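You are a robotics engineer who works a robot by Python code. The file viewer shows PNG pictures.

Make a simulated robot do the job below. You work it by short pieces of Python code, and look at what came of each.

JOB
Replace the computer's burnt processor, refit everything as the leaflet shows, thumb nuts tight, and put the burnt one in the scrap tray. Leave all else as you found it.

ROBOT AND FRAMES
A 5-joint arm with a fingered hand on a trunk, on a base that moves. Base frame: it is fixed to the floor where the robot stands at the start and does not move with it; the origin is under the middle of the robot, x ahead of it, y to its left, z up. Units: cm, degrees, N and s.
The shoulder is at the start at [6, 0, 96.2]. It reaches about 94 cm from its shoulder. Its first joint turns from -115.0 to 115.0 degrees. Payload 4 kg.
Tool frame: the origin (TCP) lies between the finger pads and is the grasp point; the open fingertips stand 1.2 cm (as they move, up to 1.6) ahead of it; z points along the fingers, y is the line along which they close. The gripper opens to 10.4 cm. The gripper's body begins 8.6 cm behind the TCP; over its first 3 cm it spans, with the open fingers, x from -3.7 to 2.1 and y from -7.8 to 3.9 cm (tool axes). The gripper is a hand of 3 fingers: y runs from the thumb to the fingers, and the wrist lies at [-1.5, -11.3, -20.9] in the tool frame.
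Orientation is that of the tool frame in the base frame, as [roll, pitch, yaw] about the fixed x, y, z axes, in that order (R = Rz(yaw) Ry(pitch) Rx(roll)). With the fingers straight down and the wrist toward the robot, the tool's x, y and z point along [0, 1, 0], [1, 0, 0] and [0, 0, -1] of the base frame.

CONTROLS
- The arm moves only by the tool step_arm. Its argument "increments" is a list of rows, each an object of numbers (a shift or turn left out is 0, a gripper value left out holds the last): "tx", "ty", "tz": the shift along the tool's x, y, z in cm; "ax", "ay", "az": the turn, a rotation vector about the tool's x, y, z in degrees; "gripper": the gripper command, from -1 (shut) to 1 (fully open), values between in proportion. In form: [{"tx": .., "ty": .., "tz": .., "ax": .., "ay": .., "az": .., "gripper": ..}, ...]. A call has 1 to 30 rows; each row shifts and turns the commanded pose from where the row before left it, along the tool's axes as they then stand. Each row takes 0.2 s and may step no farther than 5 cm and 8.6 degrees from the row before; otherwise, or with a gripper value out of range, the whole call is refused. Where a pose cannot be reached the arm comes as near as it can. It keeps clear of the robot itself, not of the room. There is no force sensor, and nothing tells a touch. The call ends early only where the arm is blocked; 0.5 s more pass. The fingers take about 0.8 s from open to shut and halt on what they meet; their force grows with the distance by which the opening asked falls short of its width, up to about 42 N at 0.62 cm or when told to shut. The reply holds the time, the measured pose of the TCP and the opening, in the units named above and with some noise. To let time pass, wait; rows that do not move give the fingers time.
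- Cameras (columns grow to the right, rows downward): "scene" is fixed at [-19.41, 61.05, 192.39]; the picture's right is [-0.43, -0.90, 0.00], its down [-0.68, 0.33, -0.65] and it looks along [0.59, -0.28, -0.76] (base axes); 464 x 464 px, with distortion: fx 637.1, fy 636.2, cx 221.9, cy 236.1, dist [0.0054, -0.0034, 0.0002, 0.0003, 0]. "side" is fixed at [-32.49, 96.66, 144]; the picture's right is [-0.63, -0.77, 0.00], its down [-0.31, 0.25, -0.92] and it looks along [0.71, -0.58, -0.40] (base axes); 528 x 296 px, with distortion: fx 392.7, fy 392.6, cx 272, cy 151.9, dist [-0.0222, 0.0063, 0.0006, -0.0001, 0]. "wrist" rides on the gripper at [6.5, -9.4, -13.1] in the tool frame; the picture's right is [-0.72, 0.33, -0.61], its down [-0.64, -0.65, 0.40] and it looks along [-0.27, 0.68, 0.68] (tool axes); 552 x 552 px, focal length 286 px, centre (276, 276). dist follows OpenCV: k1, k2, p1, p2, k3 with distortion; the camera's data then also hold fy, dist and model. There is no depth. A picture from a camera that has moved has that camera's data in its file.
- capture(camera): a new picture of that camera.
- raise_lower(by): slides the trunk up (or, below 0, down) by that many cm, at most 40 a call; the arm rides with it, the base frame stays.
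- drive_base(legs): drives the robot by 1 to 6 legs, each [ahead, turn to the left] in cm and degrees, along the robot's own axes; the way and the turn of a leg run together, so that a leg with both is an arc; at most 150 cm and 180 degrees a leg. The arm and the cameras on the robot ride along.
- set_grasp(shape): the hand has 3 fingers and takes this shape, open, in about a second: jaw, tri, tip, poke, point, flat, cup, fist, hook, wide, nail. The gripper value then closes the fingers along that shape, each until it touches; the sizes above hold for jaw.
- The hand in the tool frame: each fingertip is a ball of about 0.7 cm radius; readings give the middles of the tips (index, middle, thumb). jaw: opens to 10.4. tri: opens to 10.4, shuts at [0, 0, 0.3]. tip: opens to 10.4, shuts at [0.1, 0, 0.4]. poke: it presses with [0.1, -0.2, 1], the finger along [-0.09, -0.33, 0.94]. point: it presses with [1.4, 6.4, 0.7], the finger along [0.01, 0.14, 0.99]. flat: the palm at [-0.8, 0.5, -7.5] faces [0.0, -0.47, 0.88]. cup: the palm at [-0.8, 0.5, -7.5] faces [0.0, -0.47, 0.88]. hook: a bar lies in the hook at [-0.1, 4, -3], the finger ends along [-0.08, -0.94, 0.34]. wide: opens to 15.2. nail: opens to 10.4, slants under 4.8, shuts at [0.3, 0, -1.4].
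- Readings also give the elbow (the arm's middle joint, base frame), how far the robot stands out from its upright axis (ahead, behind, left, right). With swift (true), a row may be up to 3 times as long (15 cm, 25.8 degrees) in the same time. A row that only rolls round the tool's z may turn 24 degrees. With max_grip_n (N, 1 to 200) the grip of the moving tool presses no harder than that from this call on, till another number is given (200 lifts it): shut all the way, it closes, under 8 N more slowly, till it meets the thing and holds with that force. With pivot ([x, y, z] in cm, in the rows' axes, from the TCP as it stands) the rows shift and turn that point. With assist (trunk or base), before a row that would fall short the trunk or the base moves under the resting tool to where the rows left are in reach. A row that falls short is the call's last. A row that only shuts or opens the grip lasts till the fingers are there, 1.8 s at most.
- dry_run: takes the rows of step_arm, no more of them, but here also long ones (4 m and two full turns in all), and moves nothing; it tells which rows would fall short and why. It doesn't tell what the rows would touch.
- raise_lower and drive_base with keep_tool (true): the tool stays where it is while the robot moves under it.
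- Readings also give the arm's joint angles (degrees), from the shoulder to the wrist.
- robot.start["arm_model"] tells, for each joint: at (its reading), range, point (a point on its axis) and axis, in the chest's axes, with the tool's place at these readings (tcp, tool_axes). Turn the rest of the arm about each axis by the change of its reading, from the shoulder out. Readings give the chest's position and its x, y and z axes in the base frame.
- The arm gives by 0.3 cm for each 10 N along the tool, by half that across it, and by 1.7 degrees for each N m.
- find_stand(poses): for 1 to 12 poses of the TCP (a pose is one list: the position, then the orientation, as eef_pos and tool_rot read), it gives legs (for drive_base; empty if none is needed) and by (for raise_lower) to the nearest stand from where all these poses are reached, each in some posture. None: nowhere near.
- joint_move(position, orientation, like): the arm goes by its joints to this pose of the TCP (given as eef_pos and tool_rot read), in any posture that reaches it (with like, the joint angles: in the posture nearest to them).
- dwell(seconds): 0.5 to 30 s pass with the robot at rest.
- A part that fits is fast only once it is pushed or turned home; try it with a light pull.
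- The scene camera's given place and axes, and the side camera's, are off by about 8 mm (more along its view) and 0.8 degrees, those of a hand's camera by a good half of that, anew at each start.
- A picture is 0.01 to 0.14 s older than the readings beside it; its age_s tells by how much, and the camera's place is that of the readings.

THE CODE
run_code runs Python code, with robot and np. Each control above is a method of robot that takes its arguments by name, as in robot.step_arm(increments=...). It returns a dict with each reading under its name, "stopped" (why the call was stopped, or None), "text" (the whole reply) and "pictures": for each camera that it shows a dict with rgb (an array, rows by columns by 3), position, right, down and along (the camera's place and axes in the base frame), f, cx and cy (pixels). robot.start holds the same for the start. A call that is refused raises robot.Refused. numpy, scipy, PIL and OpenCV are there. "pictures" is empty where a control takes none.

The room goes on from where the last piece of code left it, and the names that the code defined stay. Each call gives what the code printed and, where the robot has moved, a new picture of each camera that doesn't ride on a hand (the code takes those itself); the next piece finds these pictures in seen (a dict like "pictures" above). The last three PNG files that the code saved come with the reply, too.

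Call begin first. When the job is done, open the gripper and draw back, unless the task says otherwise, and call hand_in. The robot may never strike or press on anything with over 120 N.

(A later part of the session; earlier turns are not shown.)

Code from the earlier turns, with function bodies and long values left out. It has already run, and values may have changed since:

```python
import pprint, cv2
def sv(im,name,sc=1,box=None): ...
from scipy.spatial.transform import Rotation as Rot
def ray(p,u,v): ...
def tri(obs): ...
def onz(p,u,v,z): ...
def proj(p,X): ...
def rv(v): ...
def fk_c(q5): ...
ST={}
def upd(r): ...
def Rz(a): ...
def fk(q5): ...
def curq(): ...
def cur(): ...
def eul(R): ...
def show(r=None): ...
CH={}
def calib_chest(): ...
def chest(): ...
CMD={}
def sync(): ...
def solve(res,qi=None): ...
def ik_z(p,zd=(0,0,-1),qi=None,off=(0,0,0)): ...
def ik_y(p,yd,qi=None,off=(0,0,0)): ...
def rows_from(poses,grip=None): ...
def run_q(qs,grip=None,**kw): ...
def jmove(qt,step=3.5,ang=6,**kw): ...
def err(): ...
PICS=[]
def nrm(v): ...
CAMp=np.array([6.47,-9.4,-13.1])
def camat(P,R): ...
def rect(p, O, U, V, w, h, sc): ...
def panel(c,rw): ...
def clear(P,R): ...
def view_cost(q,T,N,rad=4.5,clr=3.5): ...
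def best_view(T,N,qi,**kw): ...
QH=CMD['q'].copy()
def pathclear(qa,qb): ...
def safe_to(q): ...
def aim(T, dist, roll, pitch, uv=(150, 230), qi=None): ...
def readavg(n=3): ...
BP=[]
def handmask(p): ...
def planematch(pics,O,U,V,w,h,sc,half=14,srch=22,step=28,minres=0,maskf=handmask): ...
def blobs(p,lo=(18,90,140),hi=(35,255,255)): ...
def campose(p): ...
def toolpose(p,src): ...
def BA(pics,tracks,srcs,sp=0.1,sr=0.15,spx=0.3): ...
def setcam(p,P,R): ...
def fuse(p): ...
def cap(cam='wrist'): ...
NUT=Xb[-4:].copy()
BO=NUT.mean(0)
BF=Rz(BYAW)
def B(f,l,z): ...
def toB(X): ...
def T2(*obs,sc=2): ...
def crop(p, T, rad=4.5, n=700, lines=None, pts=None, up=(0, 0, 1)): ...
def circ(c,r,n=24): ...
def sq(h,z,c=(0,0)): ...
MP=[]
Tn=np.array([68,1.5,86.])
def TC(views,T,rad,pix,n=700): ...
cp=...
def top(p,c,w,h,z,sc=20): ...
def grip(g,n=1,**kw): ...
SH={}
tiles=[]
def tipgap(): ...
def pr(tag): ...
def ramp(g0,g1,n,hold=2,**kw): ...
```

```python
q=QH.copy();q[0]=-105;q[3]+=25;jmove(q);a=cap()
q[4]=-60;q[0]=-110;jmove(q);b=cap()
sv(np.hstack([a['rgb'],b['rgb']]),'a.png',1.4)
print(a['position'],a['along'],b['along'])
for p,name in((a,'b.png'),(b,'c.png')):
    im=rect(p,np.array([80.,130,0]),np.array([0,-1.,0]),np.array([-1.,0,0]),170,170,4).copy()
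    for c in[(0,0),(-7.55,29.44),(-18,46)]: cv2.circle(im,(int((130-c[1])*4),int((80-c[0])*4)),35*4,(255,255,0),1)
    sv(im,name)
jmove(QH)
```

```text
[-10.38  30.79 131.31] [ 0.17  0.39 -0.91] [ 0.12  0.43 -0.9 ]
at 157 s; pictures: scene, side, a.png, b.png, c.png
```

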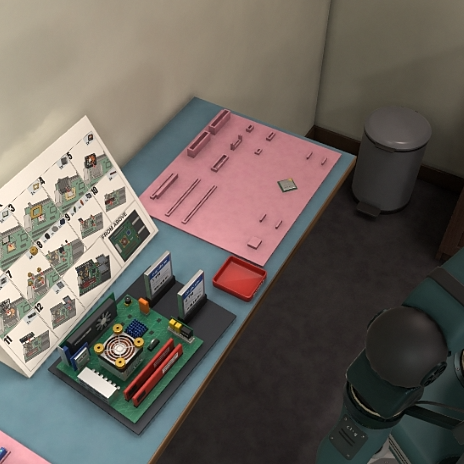

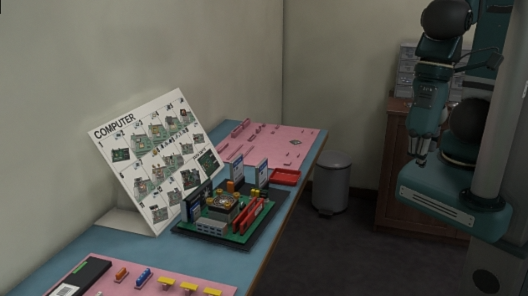

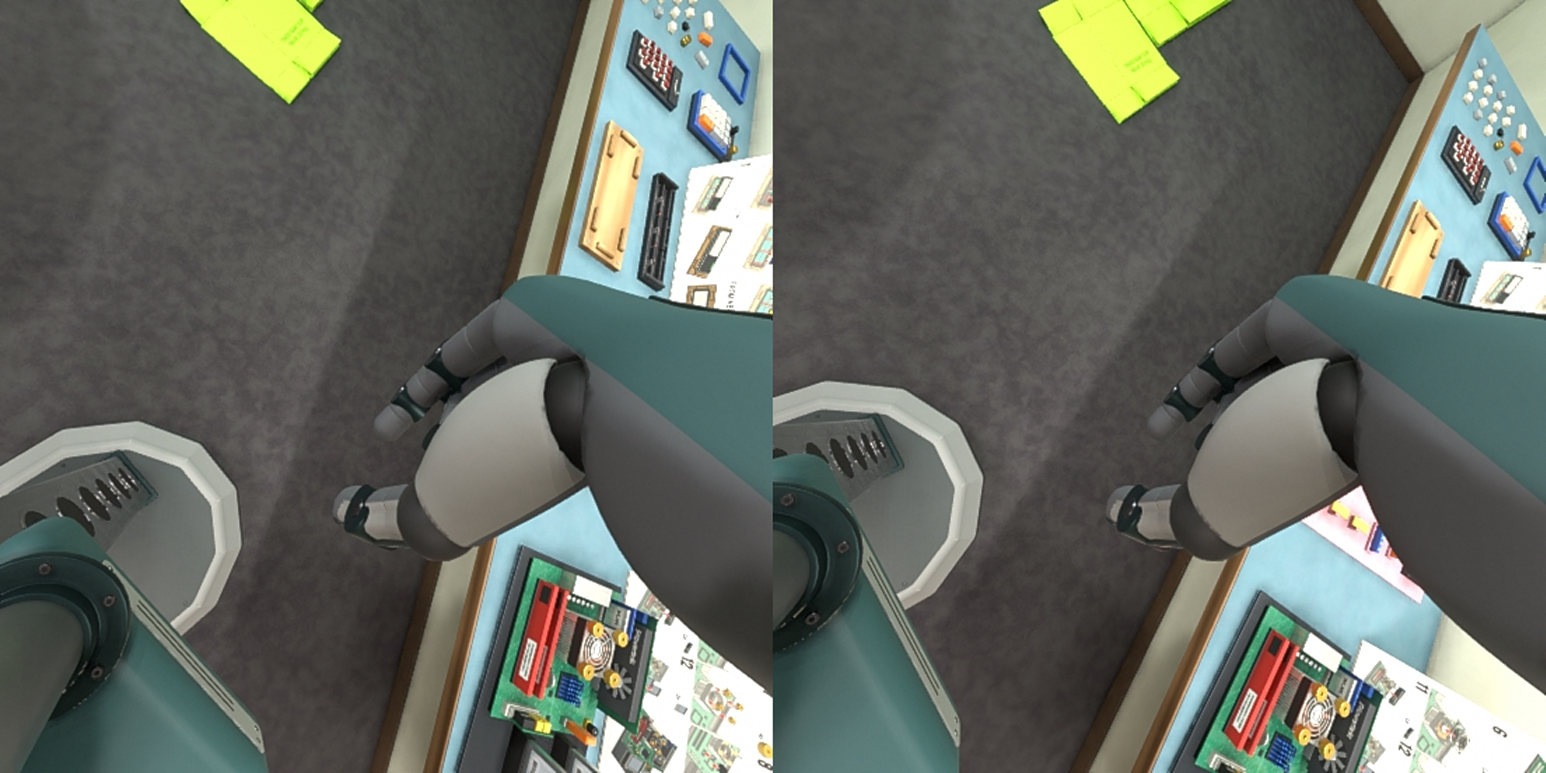

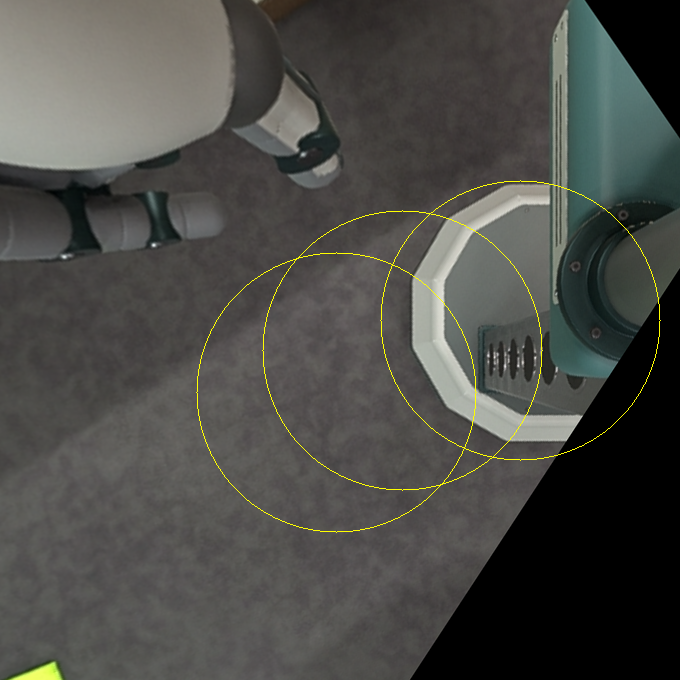

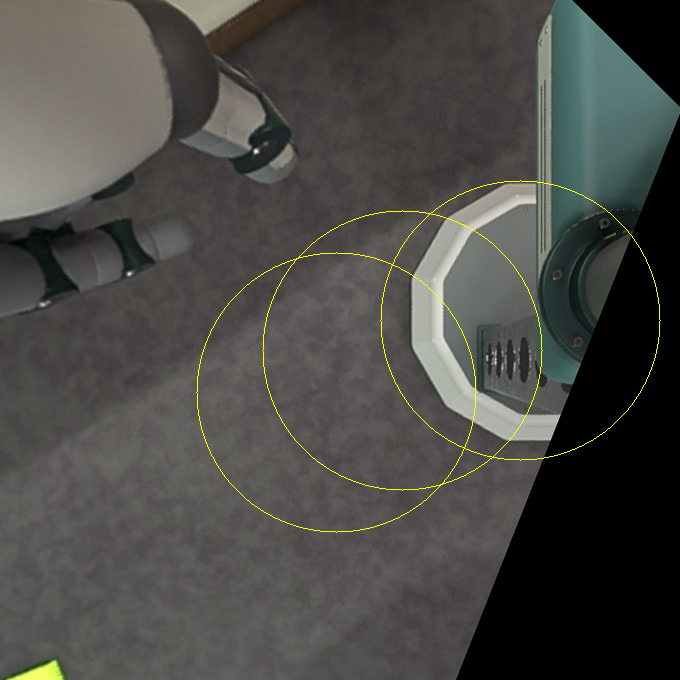

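```python
print(ST);print(a['q'],b['q'],CMD['q']);print(robot.dry_run(increments=[{}])['text']);print(robot.dwell(seconds=.5)['text'])
```

```text
{'stopped': None, 'time': 157.5, 'eef_pos': [0.0, 32.73, 114.56], 'tool_rot': [-156.2, 0.5, -169.8], 'finger_gap': 2.94, 'shape': 'tip', 'fingertips': [[-0.05, 2.09, 0.41], [-0.94, -0.41, -4.71], [-0.05, -2.21, 0.26]], 'joint angles': [-98.0, -12.2, 0.0, 120.8, 0.0, 58.3, -2.3], 'elbow': [6.65, -3.48, 146.32], 'trunk travel left (down, up)': [-63.5, 35.5], 'robot x, y, heading': [-0.13, -0.04, 0.3], 'stands out': [28.6, 28.6, 40.3, 32.6], 'chest position': [-0.07, 0.0, 112.14], 'chest axes': [[1.0, 0.0, -0.0001], [0.0, 1.0, -0.0001], [0.0001, 0.0001, 1.0]], 'arm_model': {'at': [34.15, 20.74, 0.0, 81.33, 0.0, 40.93, 0.19], 'range': [[-112.0, 112.0], [-18.0, 155.0], [0.0, 0.0], [2.0, 147.0], [0.0, 0.0], [-115.0, 115.0], [-172.0, 172.0]], 'point': [[6.0, 0.0, -9.99], [6.0, 0.0, 0.01], [8.98, -2.02, 9.53], [18.83, -8.71, 30.42], [28.66, -15.37, 31.71], [48.18, -28.61, 26.67], [51.67, -30.98, 21.08]], 'axis': [[0.0, 0.0, -1.0], [0.5613, 0.8276, 0.0], [0.0, 0.0, 0.0], [0.5613, 0.8276, 0.0], [0.0, 0.0, 0.0], [0.5613, 0.8276, 0.0], [0.4982, -0.3379, -0.7985]], 'slides': [False, False, False, False, False, False, False], 'tcp': [58.43, -33.73, 5.75], 'tool_axes': [[0.5635, 0.8261, 0.002], [0.8261, -0.5635, 0.0002], [0.0013, 0.0016, -1.0]]}, "joints allow a turn about the tool's z of": [0.0, 0.0], 'taken': '', 'out of reach, approached as far as the arm can': "row 4 (row 4: the arm can't take that pose from this posture; short by 1.8 cm and 7.0 degrees)"}
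[-105.2   -5.6  112.8   60.6    0.2] [-106.    -5.6  112.9   60.5  -11.6] [-48.27  -5.5  113.19  35.32  -0.  ]
every row is in reach
fingertips at the last pose, as now bent (base frame): [[-0.2, 34.5, 113.2], [0.6, 34.5, 118.9], [0.4, 30.7, 115.1]]
time: 158.0
eef_pos: [0.03, 32.73, 114.56]
tool_rot: [-156.1, 0.5, -169.7]
finger_gap: 2.94
shape: tip
fingertips: [[-0.05, 2.09, 0.41], [-0.94, -0.41, -4.71], [-0.05, -2.21, 0.26]]
joint angles: [-97.9, -12.2, 0.0, 120.7, 0.0, 58.3, -2.4]
elbow: [6.65, -3.48, 146.32]
trunk travel left (down, up): [-63.5, 35.5]
robot x, y, heading: [-0.13, -0.04, 0.3]
stands out: [28.6, 28.6, 40.3, 32.6]
chest position: [-0.07, 0.0, 112.14]
chest axes: [[1.0, 0.0, 0.0], [0.0, 1.0, -0.0001], [0.0, 0.0001, 1.0]]
at 158 s; pictures: scene, side
```

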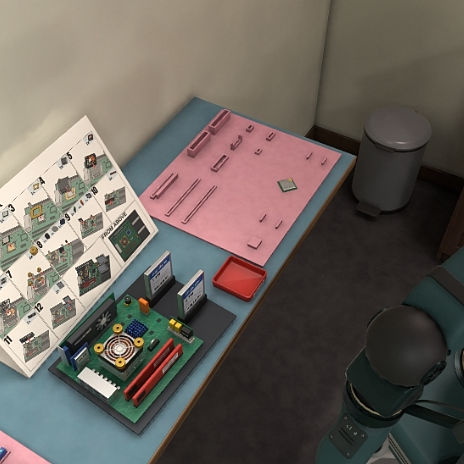

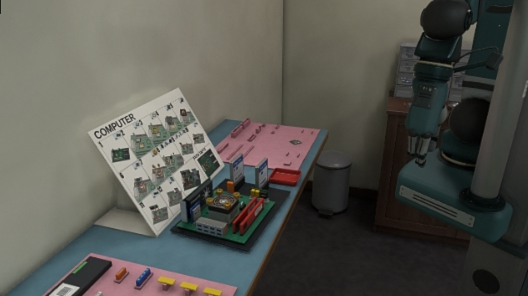

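```python
def short(r): return [k for k in r if 'out of reach' in k or 'short' in k]
def resync_q():
    CMD['q']=curq();CMD['p'],CMD['R']=fk(CMD['q'])
def run_rows(rows,qlast,check=True,**kw):
    if check:
        d=robot.dry_run(increments=rows)
        if 'every row is in reach' not in d['text']: print(d['text']);raise RuntimeError('dry run short')
    r=upd(robot.step_arm(increments=rows,**kw))
    CMD['q']=np.array(qlast);CMD['p'],CMD['R']=fk(qlast)
    if r['stopped'] or short(r):
        print('STOPPED/SHORT');print(r['text']);resync_q();raise RuntimeError('stopped')
    return r
def run_q(qs,grip=None,check=True,**kw):
    r=None
    for i in range(0,len(qs),30):
        part=qs[i:i+30];r=run_rows(rows_from([fk(q) for q in part],grip),part[-1],check,**kw)
    return r
resync_q()
q=QH.copy();q[0]=-60;jmove(q);print(err())
def base(): return np.array(ST['robot x, y, heading'])
tgt=np.array([-7.55,29.44]);b=base();d=tgt-b[:2];th=np.degrees(np.arctan2(-d[1],-d[0]));print(th,np.linalg.norm(d))
r=upd(robot.drive_base(legs=[[0,float(th-b[2])],[-float(np.linalg.norm(d)),0]]));print(r['text'])
```

```text
(array([-0.28, -0.05,  0.  ]), array([ 0.01,  0.22, -0.06]))
-75.8723320372823 30.399453942464163
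time: 166.2
eef_pos: [39.42, 12.33, 117.91]
tool_rot: [-179.8, 0.0, 73.3]
finger_gap: 2.94
shape: tip
fingertips: [[-0.05, 2.09, 0.41], [-0.94, -0.41, -4.71], [-0.05, -2.21, 0.26]]
joint angles: [-60.1, -5.5, 0.0, 113.4, 0.0, 35.2, 0.1]
elbow: [-5.25, 24.41, 146.24]
trunk travel left (down, up): [-63.4, 35.6]
robot x, y, heading: [-7.53, 29.63, -76.8]
stands out: [32.0, 28.6, 45.8, 32.6]
chest position: [-7.03, 30.12, 112.12]
chest axes: [[0.2294, -0.9733, 0.0003], [0.9733, 0.2294, -0.0001], [0.0001, 0.0003, 1.0]]
at 166 s; pictures: scene, side
```

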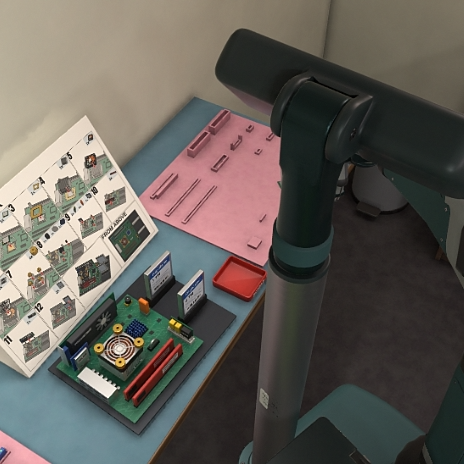

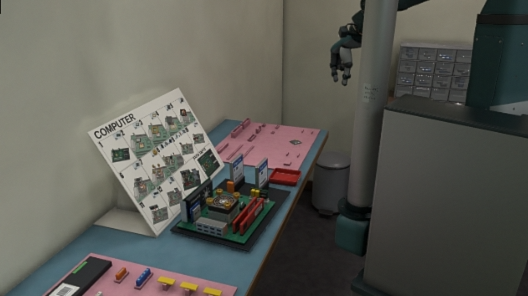

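```python
def chest_from_reading():
    A=np.array(ST['chest axes']).T;CH['C']=Rot.from_matrix(A).as_matrix();CH['c']=np.array(ST['chest position'],float);CH['yaw']=np.degrees(np.arctan2(A[1,0],A[0,0]))
def drive(legs):
    r=upd(robot.drive_base(legs=[[float(a),float(b)] for a,b in legs]));chest_from_reading();CMD['p'],CMD['R']=fk(CMD['q'])
    sh=CH['c']+CH['C']@[6,0,0];print('stopped',r['stopped'],'chest',CH['c'],round(CH['yaw'],2),'shoulder B',toB(sh),'err',err());return r
drive([[0,19.7]])
q,e=ik_z(B(0,0,100));print(q,e,eul(fk(q)[1])[2]-90)
print(ST['stands out'])
```

```text
stopped None chest [ -7.02  30.07 112.12] -56.84 shoulder B [-52.72  -1.2  112.12] err (array([-0.11,  0.01, -0.38]), array([ 0.18,  0.3 , -0.07]))
[-85.    17.35 117.76   7.9   -0.01] 6.3876940618852e-11 28.17787621342464
[32.1, 28.6, 45.9, 32.6]
at 168 s; pictures: scene, side
```

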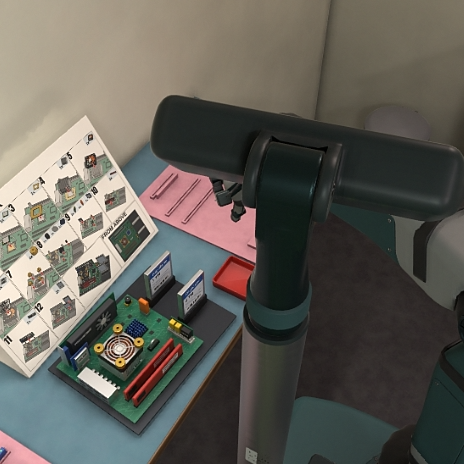

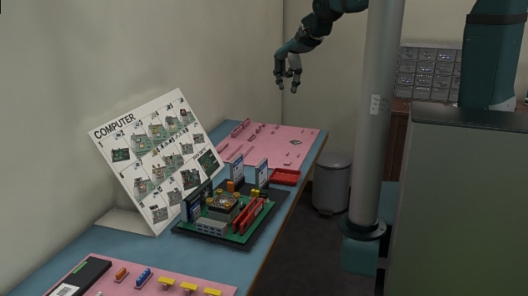

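```python
TIP=np.array([0.02,-0.04,0.35])
def fused():
    p=cap();return p['tool']
def recentre(verbose=True):
    P,R=fused()
    q,e=solve(lambda a,b,q:np.r_[a-P,20*Rot.from_matrix(b@R.T).as_rotvec()],CMD['q'])
    if verbose: print('recentre',fk(q)[0]-CMD['p'],np.degrees(Rot.from_matrix(fk(q)[1]@CMD['R'].T).as_rotvec()),round(e,3))
    CMD['q']=q;CMD['p'],CMD['R']=fk(q)
def yaw0(X,off=TIP):
    q,e=ik_z(X,off=off);R=fk(q)[1];return np.degrees(np.arctan2(R[1,1],R[0,1]))
def ikpsi(X,yaw,qi=None,off=TIP):
    q,e=ik_y(X,[np.cos(np.radians(yaw)),np.sin(np.radians(yaw)),0],qi,off)
    assert e<1e-3,(e,q);return q
recentre()
NC=NUT[2].copy()
q=ik_z(NC+[0,0,8],off=TIP)[0];y0=yaw0(NC)
for sgn in(1,-1):
    qi=q
    for psi in range(0,51,10):
        qi,e=ik_y(NC+[0,0,-.45],[np.cos(np.radians(y0+sgn*psi)),np.sin(np.radians(y0+sgn*psi)),0],qi,TIP);P,R=fk(qi);print(sgn*psi,qi,round(e,3),'tilt',np.degrees(np.arccos(-R[2,2])).round(1),'cam',toB(P+R@CAMp),'wrist',toB(P+R@[-1.5,-11.3,-20.9]))
jmove(q);recentre();jmove(q);p=cap();print(p['tool'][0]+p['tool'][1]@TIP-NC)
sv(crop(p,NC+[0,0,2],9,900,lines=[circ(n,.9) for n in NUT],pts=[p['tool'][0]+p['tool'][1]@t for t in p['tips']]),'a.png')
```

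```text
recentre [-0.01  0.08 -0.27] [ 0.06  0.21 -0.01] 0.031
0 [-82.1   22.82 124.51  -4.33  -0.01] 0.0 tilt 0.0 cam [-11.49   4.45 106.3 ] wrist [-13.84  -3.4  114.1 ]
10 [-82.99  22.77 124.52  -4.85 -11.45] 0.0 tilt 6.9 cam [-12.75   4.35 105.42] wrist [-13.82  -2.79 114.13]
20 [-83.92  22.56 125.71  -7.57 -23.  ] 0.0 tilt 14.3 cam [-14.24   3.96 104.28] wrist [-14.38  -2.14 113.81]
30 [-84.88  22.33 128.24 -13.15 -34.95] 0.0 tilt 22.8 cam [-15.89   3.23 102.75] wrist [-15.64  -1.48 113.03]
40 [-85.86  22.67 132.38 -23.31 -47.76] 0.0 tilt 33.5 cam [-17.67   2.14 100.5 ] wrist [-17.8   -0.87 111.4 ]
50 [-86.87  26.03 138.31 -43.05 -62.75] 0.0 tilt 49.4 cam [-19.42   0.54  96.7 ] wrist [-21.26  -0.34 107.82]
0 [-82.1   22.82 124.51  -4.33  -0.01] 0.0 tilt 0.0 cam [-11.49   4.45 106.3 ] wrist [-13.84  -3.4  114.1 ]
-10 [-81.27  22.71 125.6   -5.87  11.51] 0.0 tilt 7.0 cam [-10.53   4.27 106.98] wrist [-14.41  -3.92 113.76]
-20 [-80.53  22.56 127.8   -9.73  23.32] 0.0 tilt 14.5 cam [ -9.98   3.81 107.49] wrist [-15.54  -4.33 113.04]
-30 [-79.91  22.75 131.19 -16.81  35.73] 0.0 tilt 23.4 cam [-10.03   3.09 107.75] wrist [-17.32  -4.58 111.74]
-40 [-79.43  24.38 135.87 -29.44  49.4 ] 0.0 tilt 35.1 cam [-11.01   2.11 107.56] wrist [-19.93  -4.61 109.37]
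-50 [-79.19  32.19 141.14 -55.44  66.5 ] 0.0 tilt 54.2 cam [-13.82   0.72 105.95] wrist [-23.76  -4.34 104.06]
recentre [ 0.05 -0.03 -0.15] [ 0.1  -0.23 -0.05] 0.01
[-0.04  0.05  8.13]
at 171 s; pictures: scene, side, a.png
```

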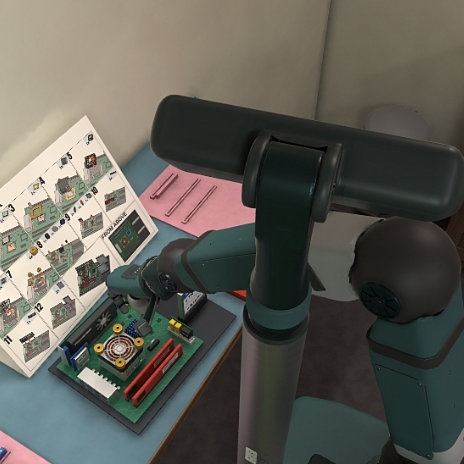

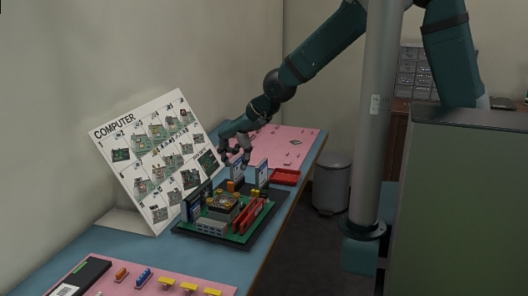

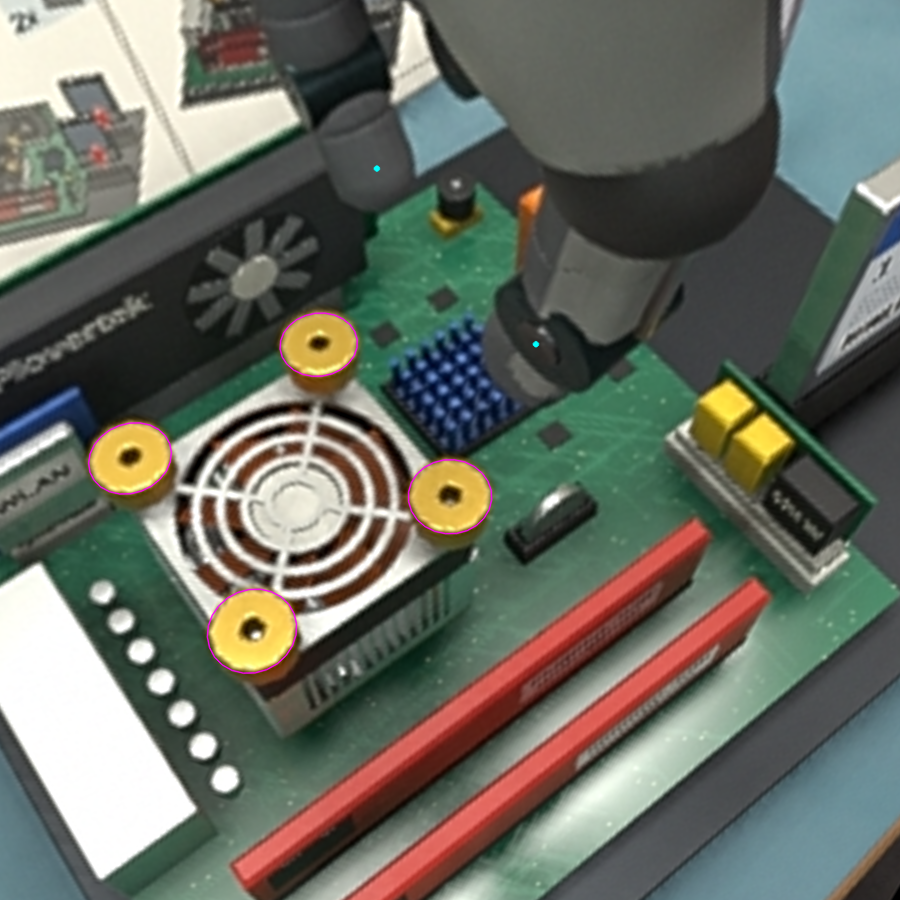

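```python
def G(gap): return gap/5.18-1
def tipmid(p=None):
    if p is None:p=cap()
    P,R=p['tool'];return P+R@((p['tips'][0]+p['tips'][2])/2)
def curyaw():
    R=CMD['R'];return np.degrees(np.arctan2(R[1,1],R[0,1]))
def curX(off=TIP): return CMD['p']+CMD['R']@off
def plan(X,yaw,step=1.0,dyaw=4.5,off=TIP,start=None):
    qi=CMD['q'] if start is None else start
    P,R=fk(qi);X0=P+R@off;y0=np.degrees(np.arctan2(R[1,1],R[0,1]));X=np.array(X,float)
    n=max(1,int(np.ceil(max(np.linalg.norm(X-X0)/step,abs(yaw-y0)/dyaw))));qs=[]
    for k in range(1,n+1):
        qi=ikpsi(X0+(X-X0)*k/n,y0+(yaw-y0)*k/n,qi,off);qs.append(qi)
    return qs
def go(X,yaw,step=1.0,dyaw=4.5,off=TIP,**kw): return run_q(plan(X,yaw,step,dyaw,off),**kw)
X=NC+[0,0,4];y0=yaw0(NC)
for psi in[0,-35,0,35,0,-35,35,-35]:
    go(X,y0+psi);p=cap();print(psi,tipmid(p)-X,np.degrees(Rot.from_matrix(p['tool'][1]@CMD['R'].T).as_rotvec()),p['q']-CMD['q'],ST['time'])
```

```text
0 [-0.14 -0.08  0.18] [-0.07  0.22  0.12] [-0.1  -0.46  0.14  0.61  0.01] 171.9
-35 [-0.18 -0.04  0.27] [ 0.17 -0.07  0.02] [-0.15 -0.55  0.24  0.26  0.26] 174.0
0 [-0.05 -0.12  0.25] [-0.05  0.4  -0.03] [-0.1  -0.26 -0.26  0.91  0.21] 176.1
35 [-0.05  0.02  0.25] [0.01 0.05 0.01] [-0.13 -0.35 -0.    0.39  0.1 ] 178.1
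0 [0.   0.06 0.22] [-0.01  0.23  0.15] [-0.2  -0.26 -0.26  0.71  0.11] 180.2
-35 [-0.12 -0.02  0.25] [-0.1   0.32  0.15] [-0.15 -0.45 -0.16  0.96  0.06] 182.2
35 [-0.04  0.02  0.28] [ 0.14  0.29 -0.11] [-0.13 -0.35 -0.1   0.59  0.3 ] 185.8
-35 [-0.13 -0.05  0.19] [-0.21  0.43  0.15] [-0.15 -0.45 -0.16  1.06 -0.04] 189.5
at 189 s; pictures: scene, side
```

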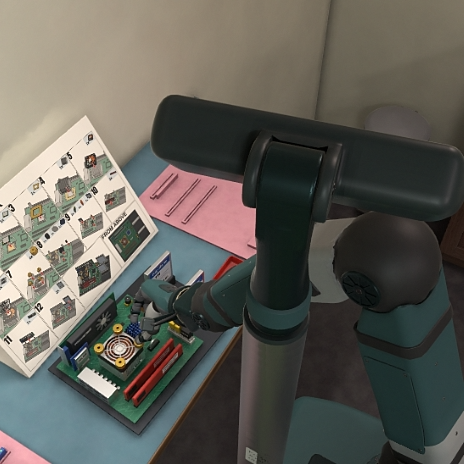

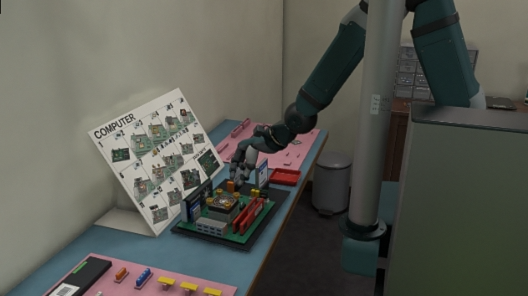

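```python
def shift_cmd(dp,dr=(0,0,0)):
    P=CMD['p']+np.array(dp);R=rv(np.array(dr,float))@CMD['R']
    q,e=solve(lambda a,b,q:np.r_[a-P,20*Rot.from_matrix(b@R.T).as_rotvec()],CMD['q'])
    CMD['q']=q;CMD['p'],CMD['R']=fk(q)
def recentre_from(pics,gain=1.0):
    dp=np.mean([p['tool'][0]-p['cmd'][0] for p in pics],0);dr=np.mean([np.degrees(Rot.from_matrix(p['tool'][1]@p['cmd'][1].T).as_rotvec()) for p in pics],0)
    print('shift',dp,dr);shift_cmd(dp*gain,dr*gain)
recentre_from(PICS[-8:])
ZG=92.87
def at(n,z): return np.array([n[0],n[1],z])
go(at(NC,95),y0-35);p=cap();print(tipmid(p)-at(NC,95),ST['finger_gap'])
go(at(NC,ZG),y0-35,step=0.5);p=cap();print(tipmid(p)-at(NC,ZG))
def tipsW(p): return [p['tool'][0]+p['tool'][1]@t for t in p['tips']]
def nutview(p,n,ov=True,N=600,rad=3.5):
    return crop(p,at(n,93),rad,N,lines=[circ(n,.9)] if ov else None,pts=tipsW(p)[::2] if ov else None)
sv(np.hstack([nutview(p,NC),nutview(p,NC,False)]),'a.png')
```

```text
shift [-0.09  0.04  0.23] [-0.02  0.23  0.06]
[-0.04 -0.01 -0.02] 2.94
[-0.04 -0.1  -0.03]
at 192 s; pictures: scene, side, a.png
```

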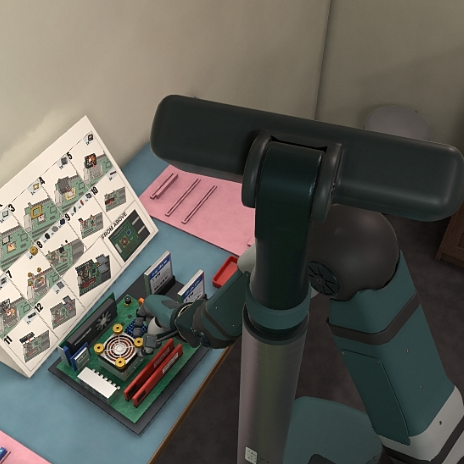

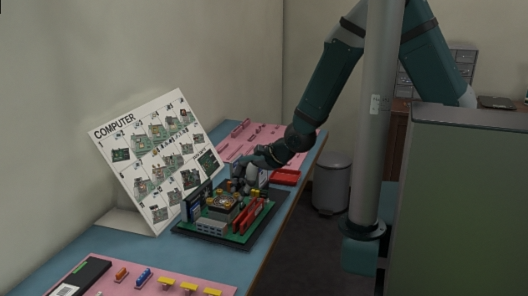

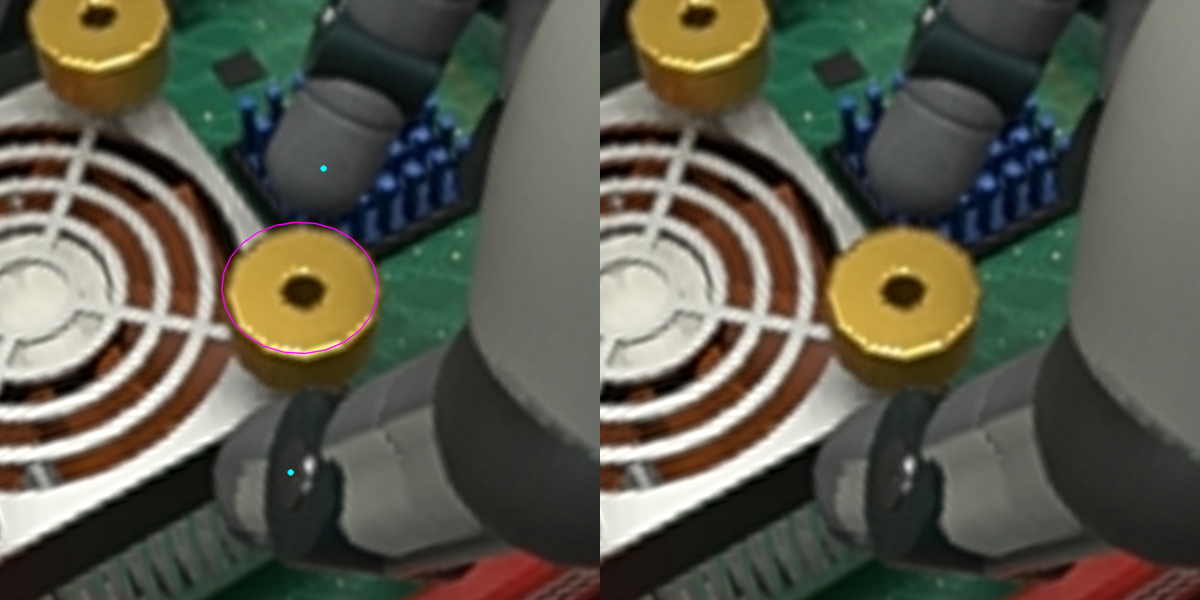

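```python
def nuttop(p,n,z=93.3,N=300,h=1.5):
    return rect(p,at(n,z)+BF@[h,h,0],-BF[:,1],-BF[:,0],2*h,2*h,N/(2*h))
t=[nuttop(PICS[-1],NC)];v=[]
upd(robot.step_arm(increments=[{'gripper':-1.0},{},{}],max_grip_n=15));pr('closed');p=cap();print(tipmid(p)-at(NC,ZG));t.append(nuttop(p,NC));v.append(nutview(p,NC,N=500))
for psi in[-27,-19,-11]:
    go(at(NC,ZG),y0+psi,dyaw=4);p=cap();pr(psi);print(tipmid(p)-at(NC,ZG),np.degrees(Rot.from_matrix(p['tool'][1]@CMD['R'].T).as_rotvec()));t.append(nuttop(p,NC))
v.append(nutview(p,NC,N=500))
sv(np.hstack(t),'a.png');sv(np.hstack(v),'b.png')
```

```text
closed 1.31 1.28 [0.15, 1.33, 0.36] [0.03, -1.35, 0.29] 193.6
[-0.01  0.03  0.04]
-27 1.29 1.24 [0.07, 1.2, 0.39] [0.12, -1.44, 0.21] 194.5
[-0.01  0.03  0.05] [ 0.03 -0.04  0.05]
-19 1.29 1.28 [0.07, 1.2, 0.39] [0.18, -1.48, 0.2] 195.6
[-0.06 -0.    0.21] [ 0.12  0.1  -0.15]
-11 1.29 1.28 [0.07, 1.2, 0.39] [0.18, -1.48, 0.2] 196.3
[-0.08  0.01  0.16] [-0.13  0.19  0.04]
at 196 s; pictures: scene, side, a.png, b.png
```

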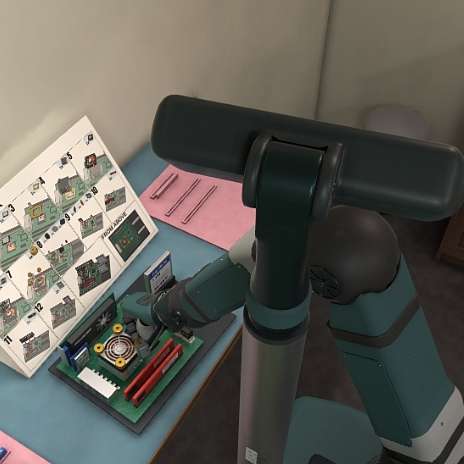

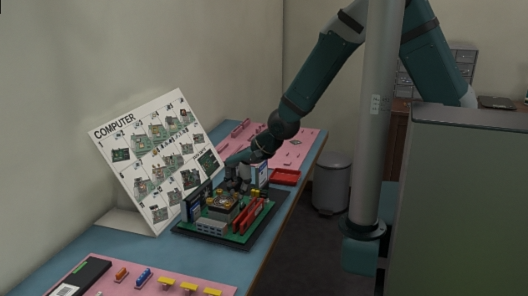

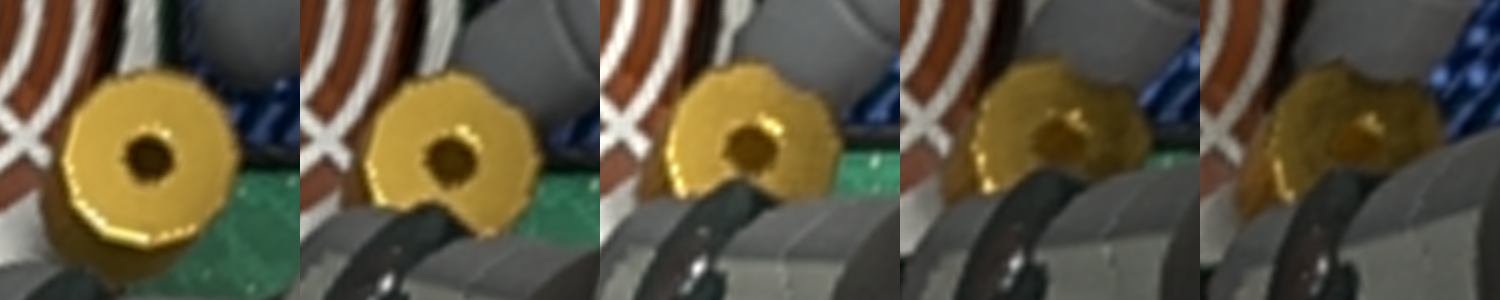

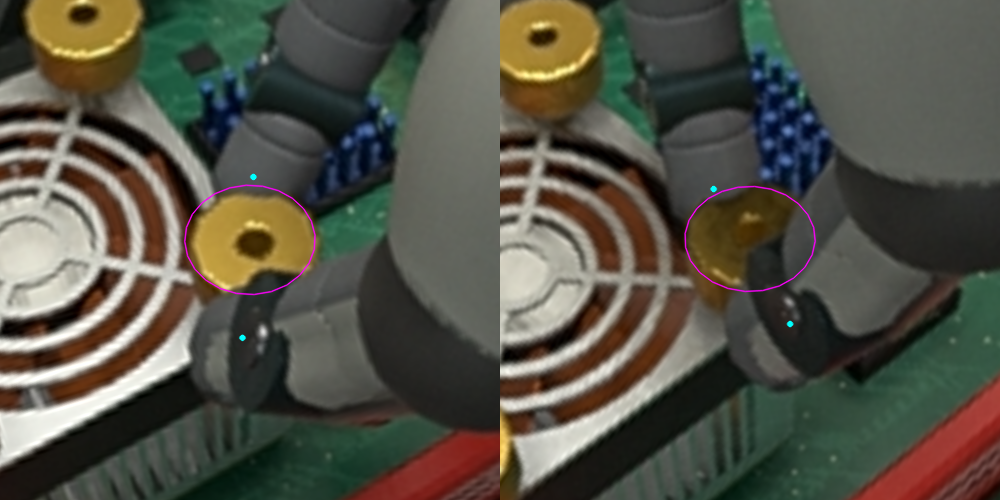

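```python
p0=PICS[-5]
go(at(NC,ZG),y0+35,dyaw=4);p1=cap();pr(35);print(tipmid(p1)-at(NC,ZG))
upd(robot.step_arm(increments=[{'gripper':G(2.9)},{},{}]));pr('open');p2=cap()
go(at(NC,ZG),y0-35);p3=cap()
sv(np.hstack([nuttop(p,NC) for p in(p0,p1,p2,p3)]),'a.png');sv(np.hstack([nutview(p,NC,N=500) for p in(p0,p2,p3)]),'b.png')
```

```text
35 1.0 0.46 [0.08, 0.83, 0.31] [-0.11, -1.03, 0.13] 199.1
[-0.05 -0.05  0.26]
open 3.16 2.99 [-0.03, 2.22, 0.41] [-0.01, -2.17, 0.24] 200.5
at 204 s; pictures: scene, side, a.png, b.png
```

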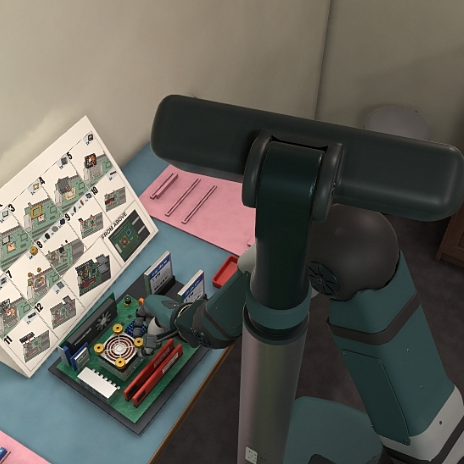

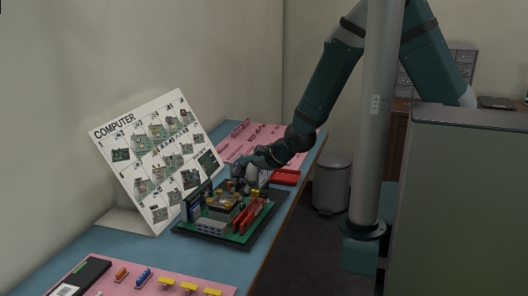

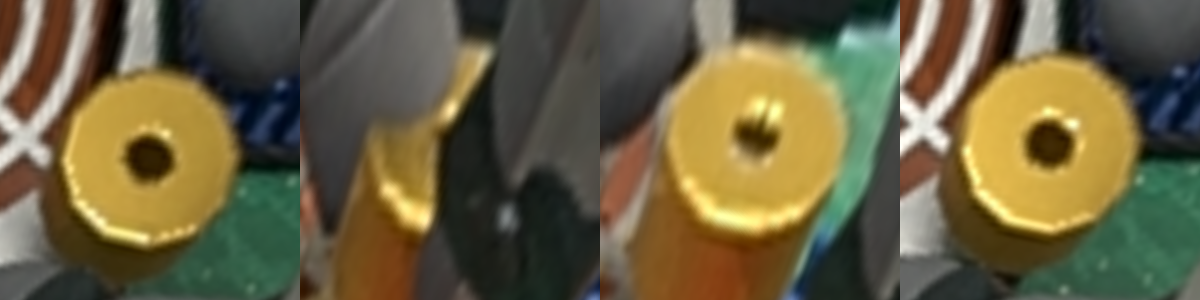

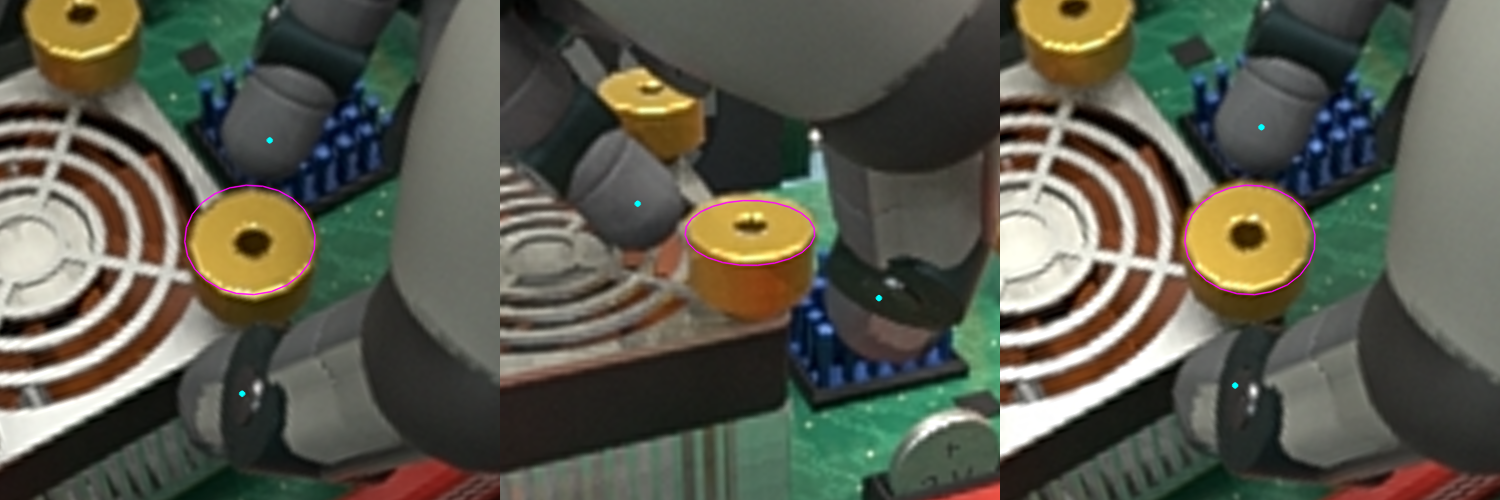

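```python
from scipy.ndimage import map_coordinates
def yel(p):
    f=p['rgb'].astype(np.float32);return (0.5*(f[...,0]+f[...,1])-f[...,2])
def fit_nut(p,n,z0=93.3,show=False):
    # fit top-face outline (far half) and hole; returns centre on plane z0, 12-fold phase
    Y=yel(p);g=p['rgb'].astype(np.float32).sum(2);c=at(n,z0)
    far=np.arctan2(*(c-p['position'])[1::-1])
    for it in range(3):
        xs=np.linspace(-.45,.45,37);XX,YY=np.meshgrid(xs,xs);uv=proj(p,c+np.c_[XX.ravel(),YY.ravel(),0*XX.ravel()])
        v=map_coordinates(g,uv.T[::-1],order=1);w=np.clip(np.median(v)*.75-v,0,None)*(XX.ravel()**2+YY.ravel()**2<.2)
        if w.sum()>0: c=c+np.array([w@XX.ravel(),w@YY.ravel(),0])/w.sum()
    th=far+np.radians(np.arange(-85,86,1.5));rs=np.linspace(.65,1.15,51);R=[]
    for t in th:
        uv=proj(p,c+np.c_[rs*np.cos(t),rs*np.sin(t),0*rs]);v=map_coordinates(Y,uv.T[::-1],order=3)
        hi,lo=v[:8].mean(),v[-8:].mean();R.append(rs[0]+np.clip((v-lo)/(hi-lo+1e-6),0,1).sum()*.01 if hi-lo>40 else np.nan)
    R=np.array(R);ok=np.isfinite(R);A=np.c_[np.ones(len(th)),np.cos(th),np.sin(th),np.cos(2*th),np.sin(2*th),np.cos(12*th),np.sin(12*th)]
    x=np.linalg.lstsq(A[ok],R[ok],rcond=None)[0]
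    return c,np.degrees(np.arctan2(x[6],x[5]))/12%30,np.hypot(x[5],x[6])
def regshift(p,ref,c,z,h,sc=40,m=0.5):
    # shift (world xy) of plane content in p against ref
    ims=[]
    for q_,hh in((ref,h),(p,h+m)):
        g=dict(q_);g['rgb']=cv2.cvtColor(q_['rgb'],cv2.COLOR_RGB2GRAY).astype(np.float32)
        ims.append(rect(g,np.array([c[0]-hh,c[1]-hh,z]),np.array([1.,0,0]),np.array([0,1.,0]),2*hh+1e-6,2*hh+1e-6,sc))
    cc=cv2.matchTemplate(ims[1],ims[0],cv2.TM_CCOEFF_NORMED);_,mx,_,(a,b)=cv2.minMaxLoc(cc);k=int(round(m*sc))
    if not(0<a<2*k and 0<b<2*k):return np.zeros(3),0
    dx=(cc[b,a-1]-cc[b,a+1])/(2*(cc[b,a-1]-2*mx+cc[b,a+1]));dy=(cc[b-1,a]-cc[b+1,a])/(2*(cc[b-1,a]-2*mx+cc[b+1,a]))
    return np.array([(a+dx-k)/sc,(b+dy-k)/sc,0]),mx
def nutstate(p,n,ref):
    d,mx=regshift(p,ref,BO,91.85,1.5);c,ph,amp=fit_nut(p,n+d)
    c=c-d;v=c-p['position'];hd=np.hypot(v[0],v[1]);u=np.r_[v[:2]/hd,0]
    rise=((c-n)@u)*(-v[2])/hd;side=(c-n)@np.cross([0,0,1],u)
    return dict(rise=round(rise,3),side=round(side,3),phase=round(ph,1),amp=round(amp,3),ncc=round(mx,2),d=d[:2])
REF=BP[3]
for p in(PICS[-20],BP[0],BP[3],BP[4],p0,p3): print(nutstate(p,NC,REF))
```

```text
{'rise': np.float64(0.0), 'side': np.float64(0.0), 'phase': np.float64(0.0), 'amp': np.float64(0.0), 'ncc': 0.04, 'd': array([ 0.27, -0.47])}
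{'rise': np.float64(0.114), 'side': np.float64(-0.037), 'phase': np.float64(2.6), 'amp': np.float64(0.01), 'ncc': 0.96, 'd': array([-0.02,  0.03])}
{'rise': np.float64(0.111), 'side': np.float64(0.012), 'phase': np.float64(27.2), 'amp': np.float64(0.009), 'ncc': 1.0, 'd': array([0., 0.])}
{'rise': np.float64(-0.033), 'side': np.float64(-0.033), 'phase': np.float64(29.7), 'amp': np.float64(0.01), 'ncc': 0.94, 'd': array([0.02, 0.05])}
{'rise': np.float64(0.005), 'side': np.float64(0.034), 'phase': np.float64(7.7), 'amp': np.float64(0.003), 'ncc': 0.95, 'd': array([-0.09, -0.07])}
{'rise': np.float64(0.011), 'side': np.float64(0.006), 'phase': np.float64(7.3), 'amp': np.float64(0.005), 'ncc': 0.94, 'd': array([0.04, 0.03])}
at 204 s; pictures: none, as the robot has not moved
```

```python
def close(F,hold=1): return upd(robot.step_arm(increments=[{'gripper':-1.0}]+[{}]*hold,max_grip_n=F))
def opn(gap=2.9,hold=1): return upd(robot.step_arm(increments=[{'gripper':G(gap)}]+[{}]*hold))
def stroke(n,zg,a,b,F=12,dz=0.0):
    y0=yaw0(n)
    go(at(n,zg),y0+a,dyaw=5.5);close(F);g0=tipgap()
    go(at(n,zg+dz),y0+b,dyaw=4.5);g1=tipgap();p=cap();e=tipmid(p)-at(n,zg+dz)
    opn();print('stroke',a,b,'gap',g0,g1,'err',e);return p
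def pulltest(n,zg,F=4,h=0.45):
    y0=yaw0(n);go(at(n,zg),y0,dyaw=5.5);a=cap();close(F,2);g0=tipgap();b=cap();go(at(n,zg+h),y0,step=0.15);c=cap();print('pull gap',g0,tipgap(),'dz',(tipmid(c)-tipmid(b)))
    return a,b,c
ZG=92.72
go(at(NC,ZG),y0-30);p=cap();print(tipmid(p)-at(NC,ZG))
stroke(NC,ZG,-30,30)
a,b,c=pulltest(NC,ZG)
print(nutstate(a,NC,REF))
sv(np.hstack([nutview(p,NC,N=500) for p in(a,b,c)]),'b.png')
```

```text
[ 0.16 -0.07  0.07]
stroke -30 30 gap 0.17 0.62 err [-0.12 -0.1   0.26]
pull gap 0.68 0.64 dz [-0.05 -0.05  0.1 ]
{'rise': np.float64(-0.002), 'side': np.float64(-0.033), 'phase': np.float64(22.7), 'amp': np.float64(0.011), 'ncc': 0.88, 'd': array([0.06, 0.06])}
at 218 s; pictures: scene, side, b.png
```

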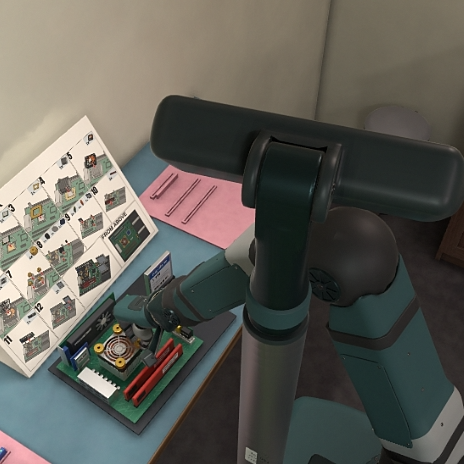

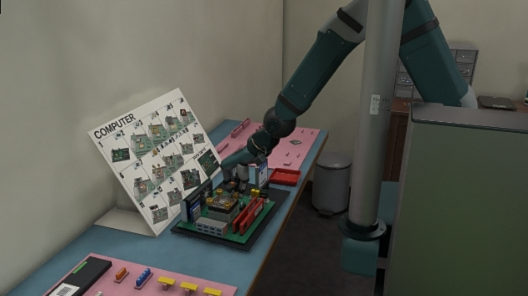

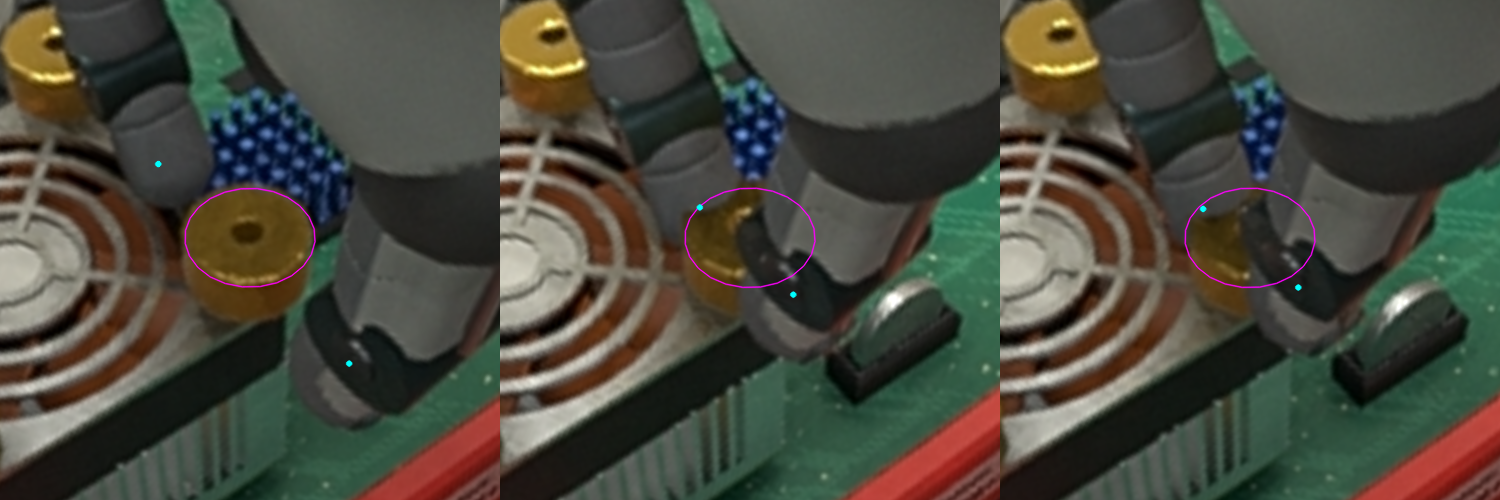

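```python
pr('now');y0=yaw0(NC);go(at(NC,ZG),y0);opn();
v=[]
for F,g in[(4,-1),(15,-1),(40,-1),(40,G(1.65)),(40,G(1.45))]:
    upd(robot.step_arm(increments=[{'gripper':float(g)},{},{}],max_grip_n=F));pr((F,g));upd(robot.dwell(seconds=1));pr('  wait');p=cap();print('   ',toB(tipsW(p)[0])-toB(NC),toB(tipsW(p)[2])-toB(NC));v.append(nutview(p,NC,N=400,rad=2.5));opn()
sv(np.vstack([np.hstack(v[:3]),np.hstack(v[3:]+[nutview(cap(),NC,N=400,rad=2.5)])]),'b.png')
```

```text
now 0.0 0.64 [0.16, 1.01, 0.53] [-0.08, -1.03, 0.36] 217.7
(4, -1) 0.02 0.68 [0.25, 0.9, 0.54] [-0.08, -1.18, 0.38] 221.7
  wait 0.02 0.75 [0.25, 0.9, 0.54] [-0.2, -1.25, 0.4] 222.7
    [ 1.02  0.31 -0.55] [-1.15 -0.02 -0.42]
(15, -1) 0.0 0.51 [0.07, 0.93, 0.45] [-0.19, -0.98, 0.45] 225.8
  wait 0.0 0.31 [0.2, 1.01, 0.42] [-0.66, -0.7, 0.27] 226.8
    [ 1.22 -0.15 -0.46] [-0.54 -0.91 -0.32]
(40, -1) 0.1 0.18 [0.21, 0.77, 0.39] [-0.68, -0.81, 0.14] 230.6
  wait 0.0 -3.14 [0.41, -0.56, -0.06] [-0.62, 1.18, -0.72] 231.6
    [ 0.03  0.5  -0.3 ] [ 1.7  -0.63  0.36]
(40, -0.6814671814671815) 1.54 0.76 [0.0, 1.46, 0.45] [-0.54, -0.7, -0.02] 236.2
  wait 1.72 1.09 [0.0, 1.46, 0.45] [-0.51, -1.03, 0.11] 237.2
    [ 2.56 -0.45  0.03] [ 0.04 -0.83  0.34]
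(40, -0.7200772200772201) 1.48 0.64 [0.07, 1.37, 0.42] [-0.52, -0.67, 0.01] 240.3
  wait 1.5 1.09 [0.07, 1.37, 0.42] [-0.38, -1.12, 0.22] 241.3
    [ 2.28 -0.37  0.07] [-0.23 -0.7   0.24]
at 243 s; pictures: scene, side, b.png
```

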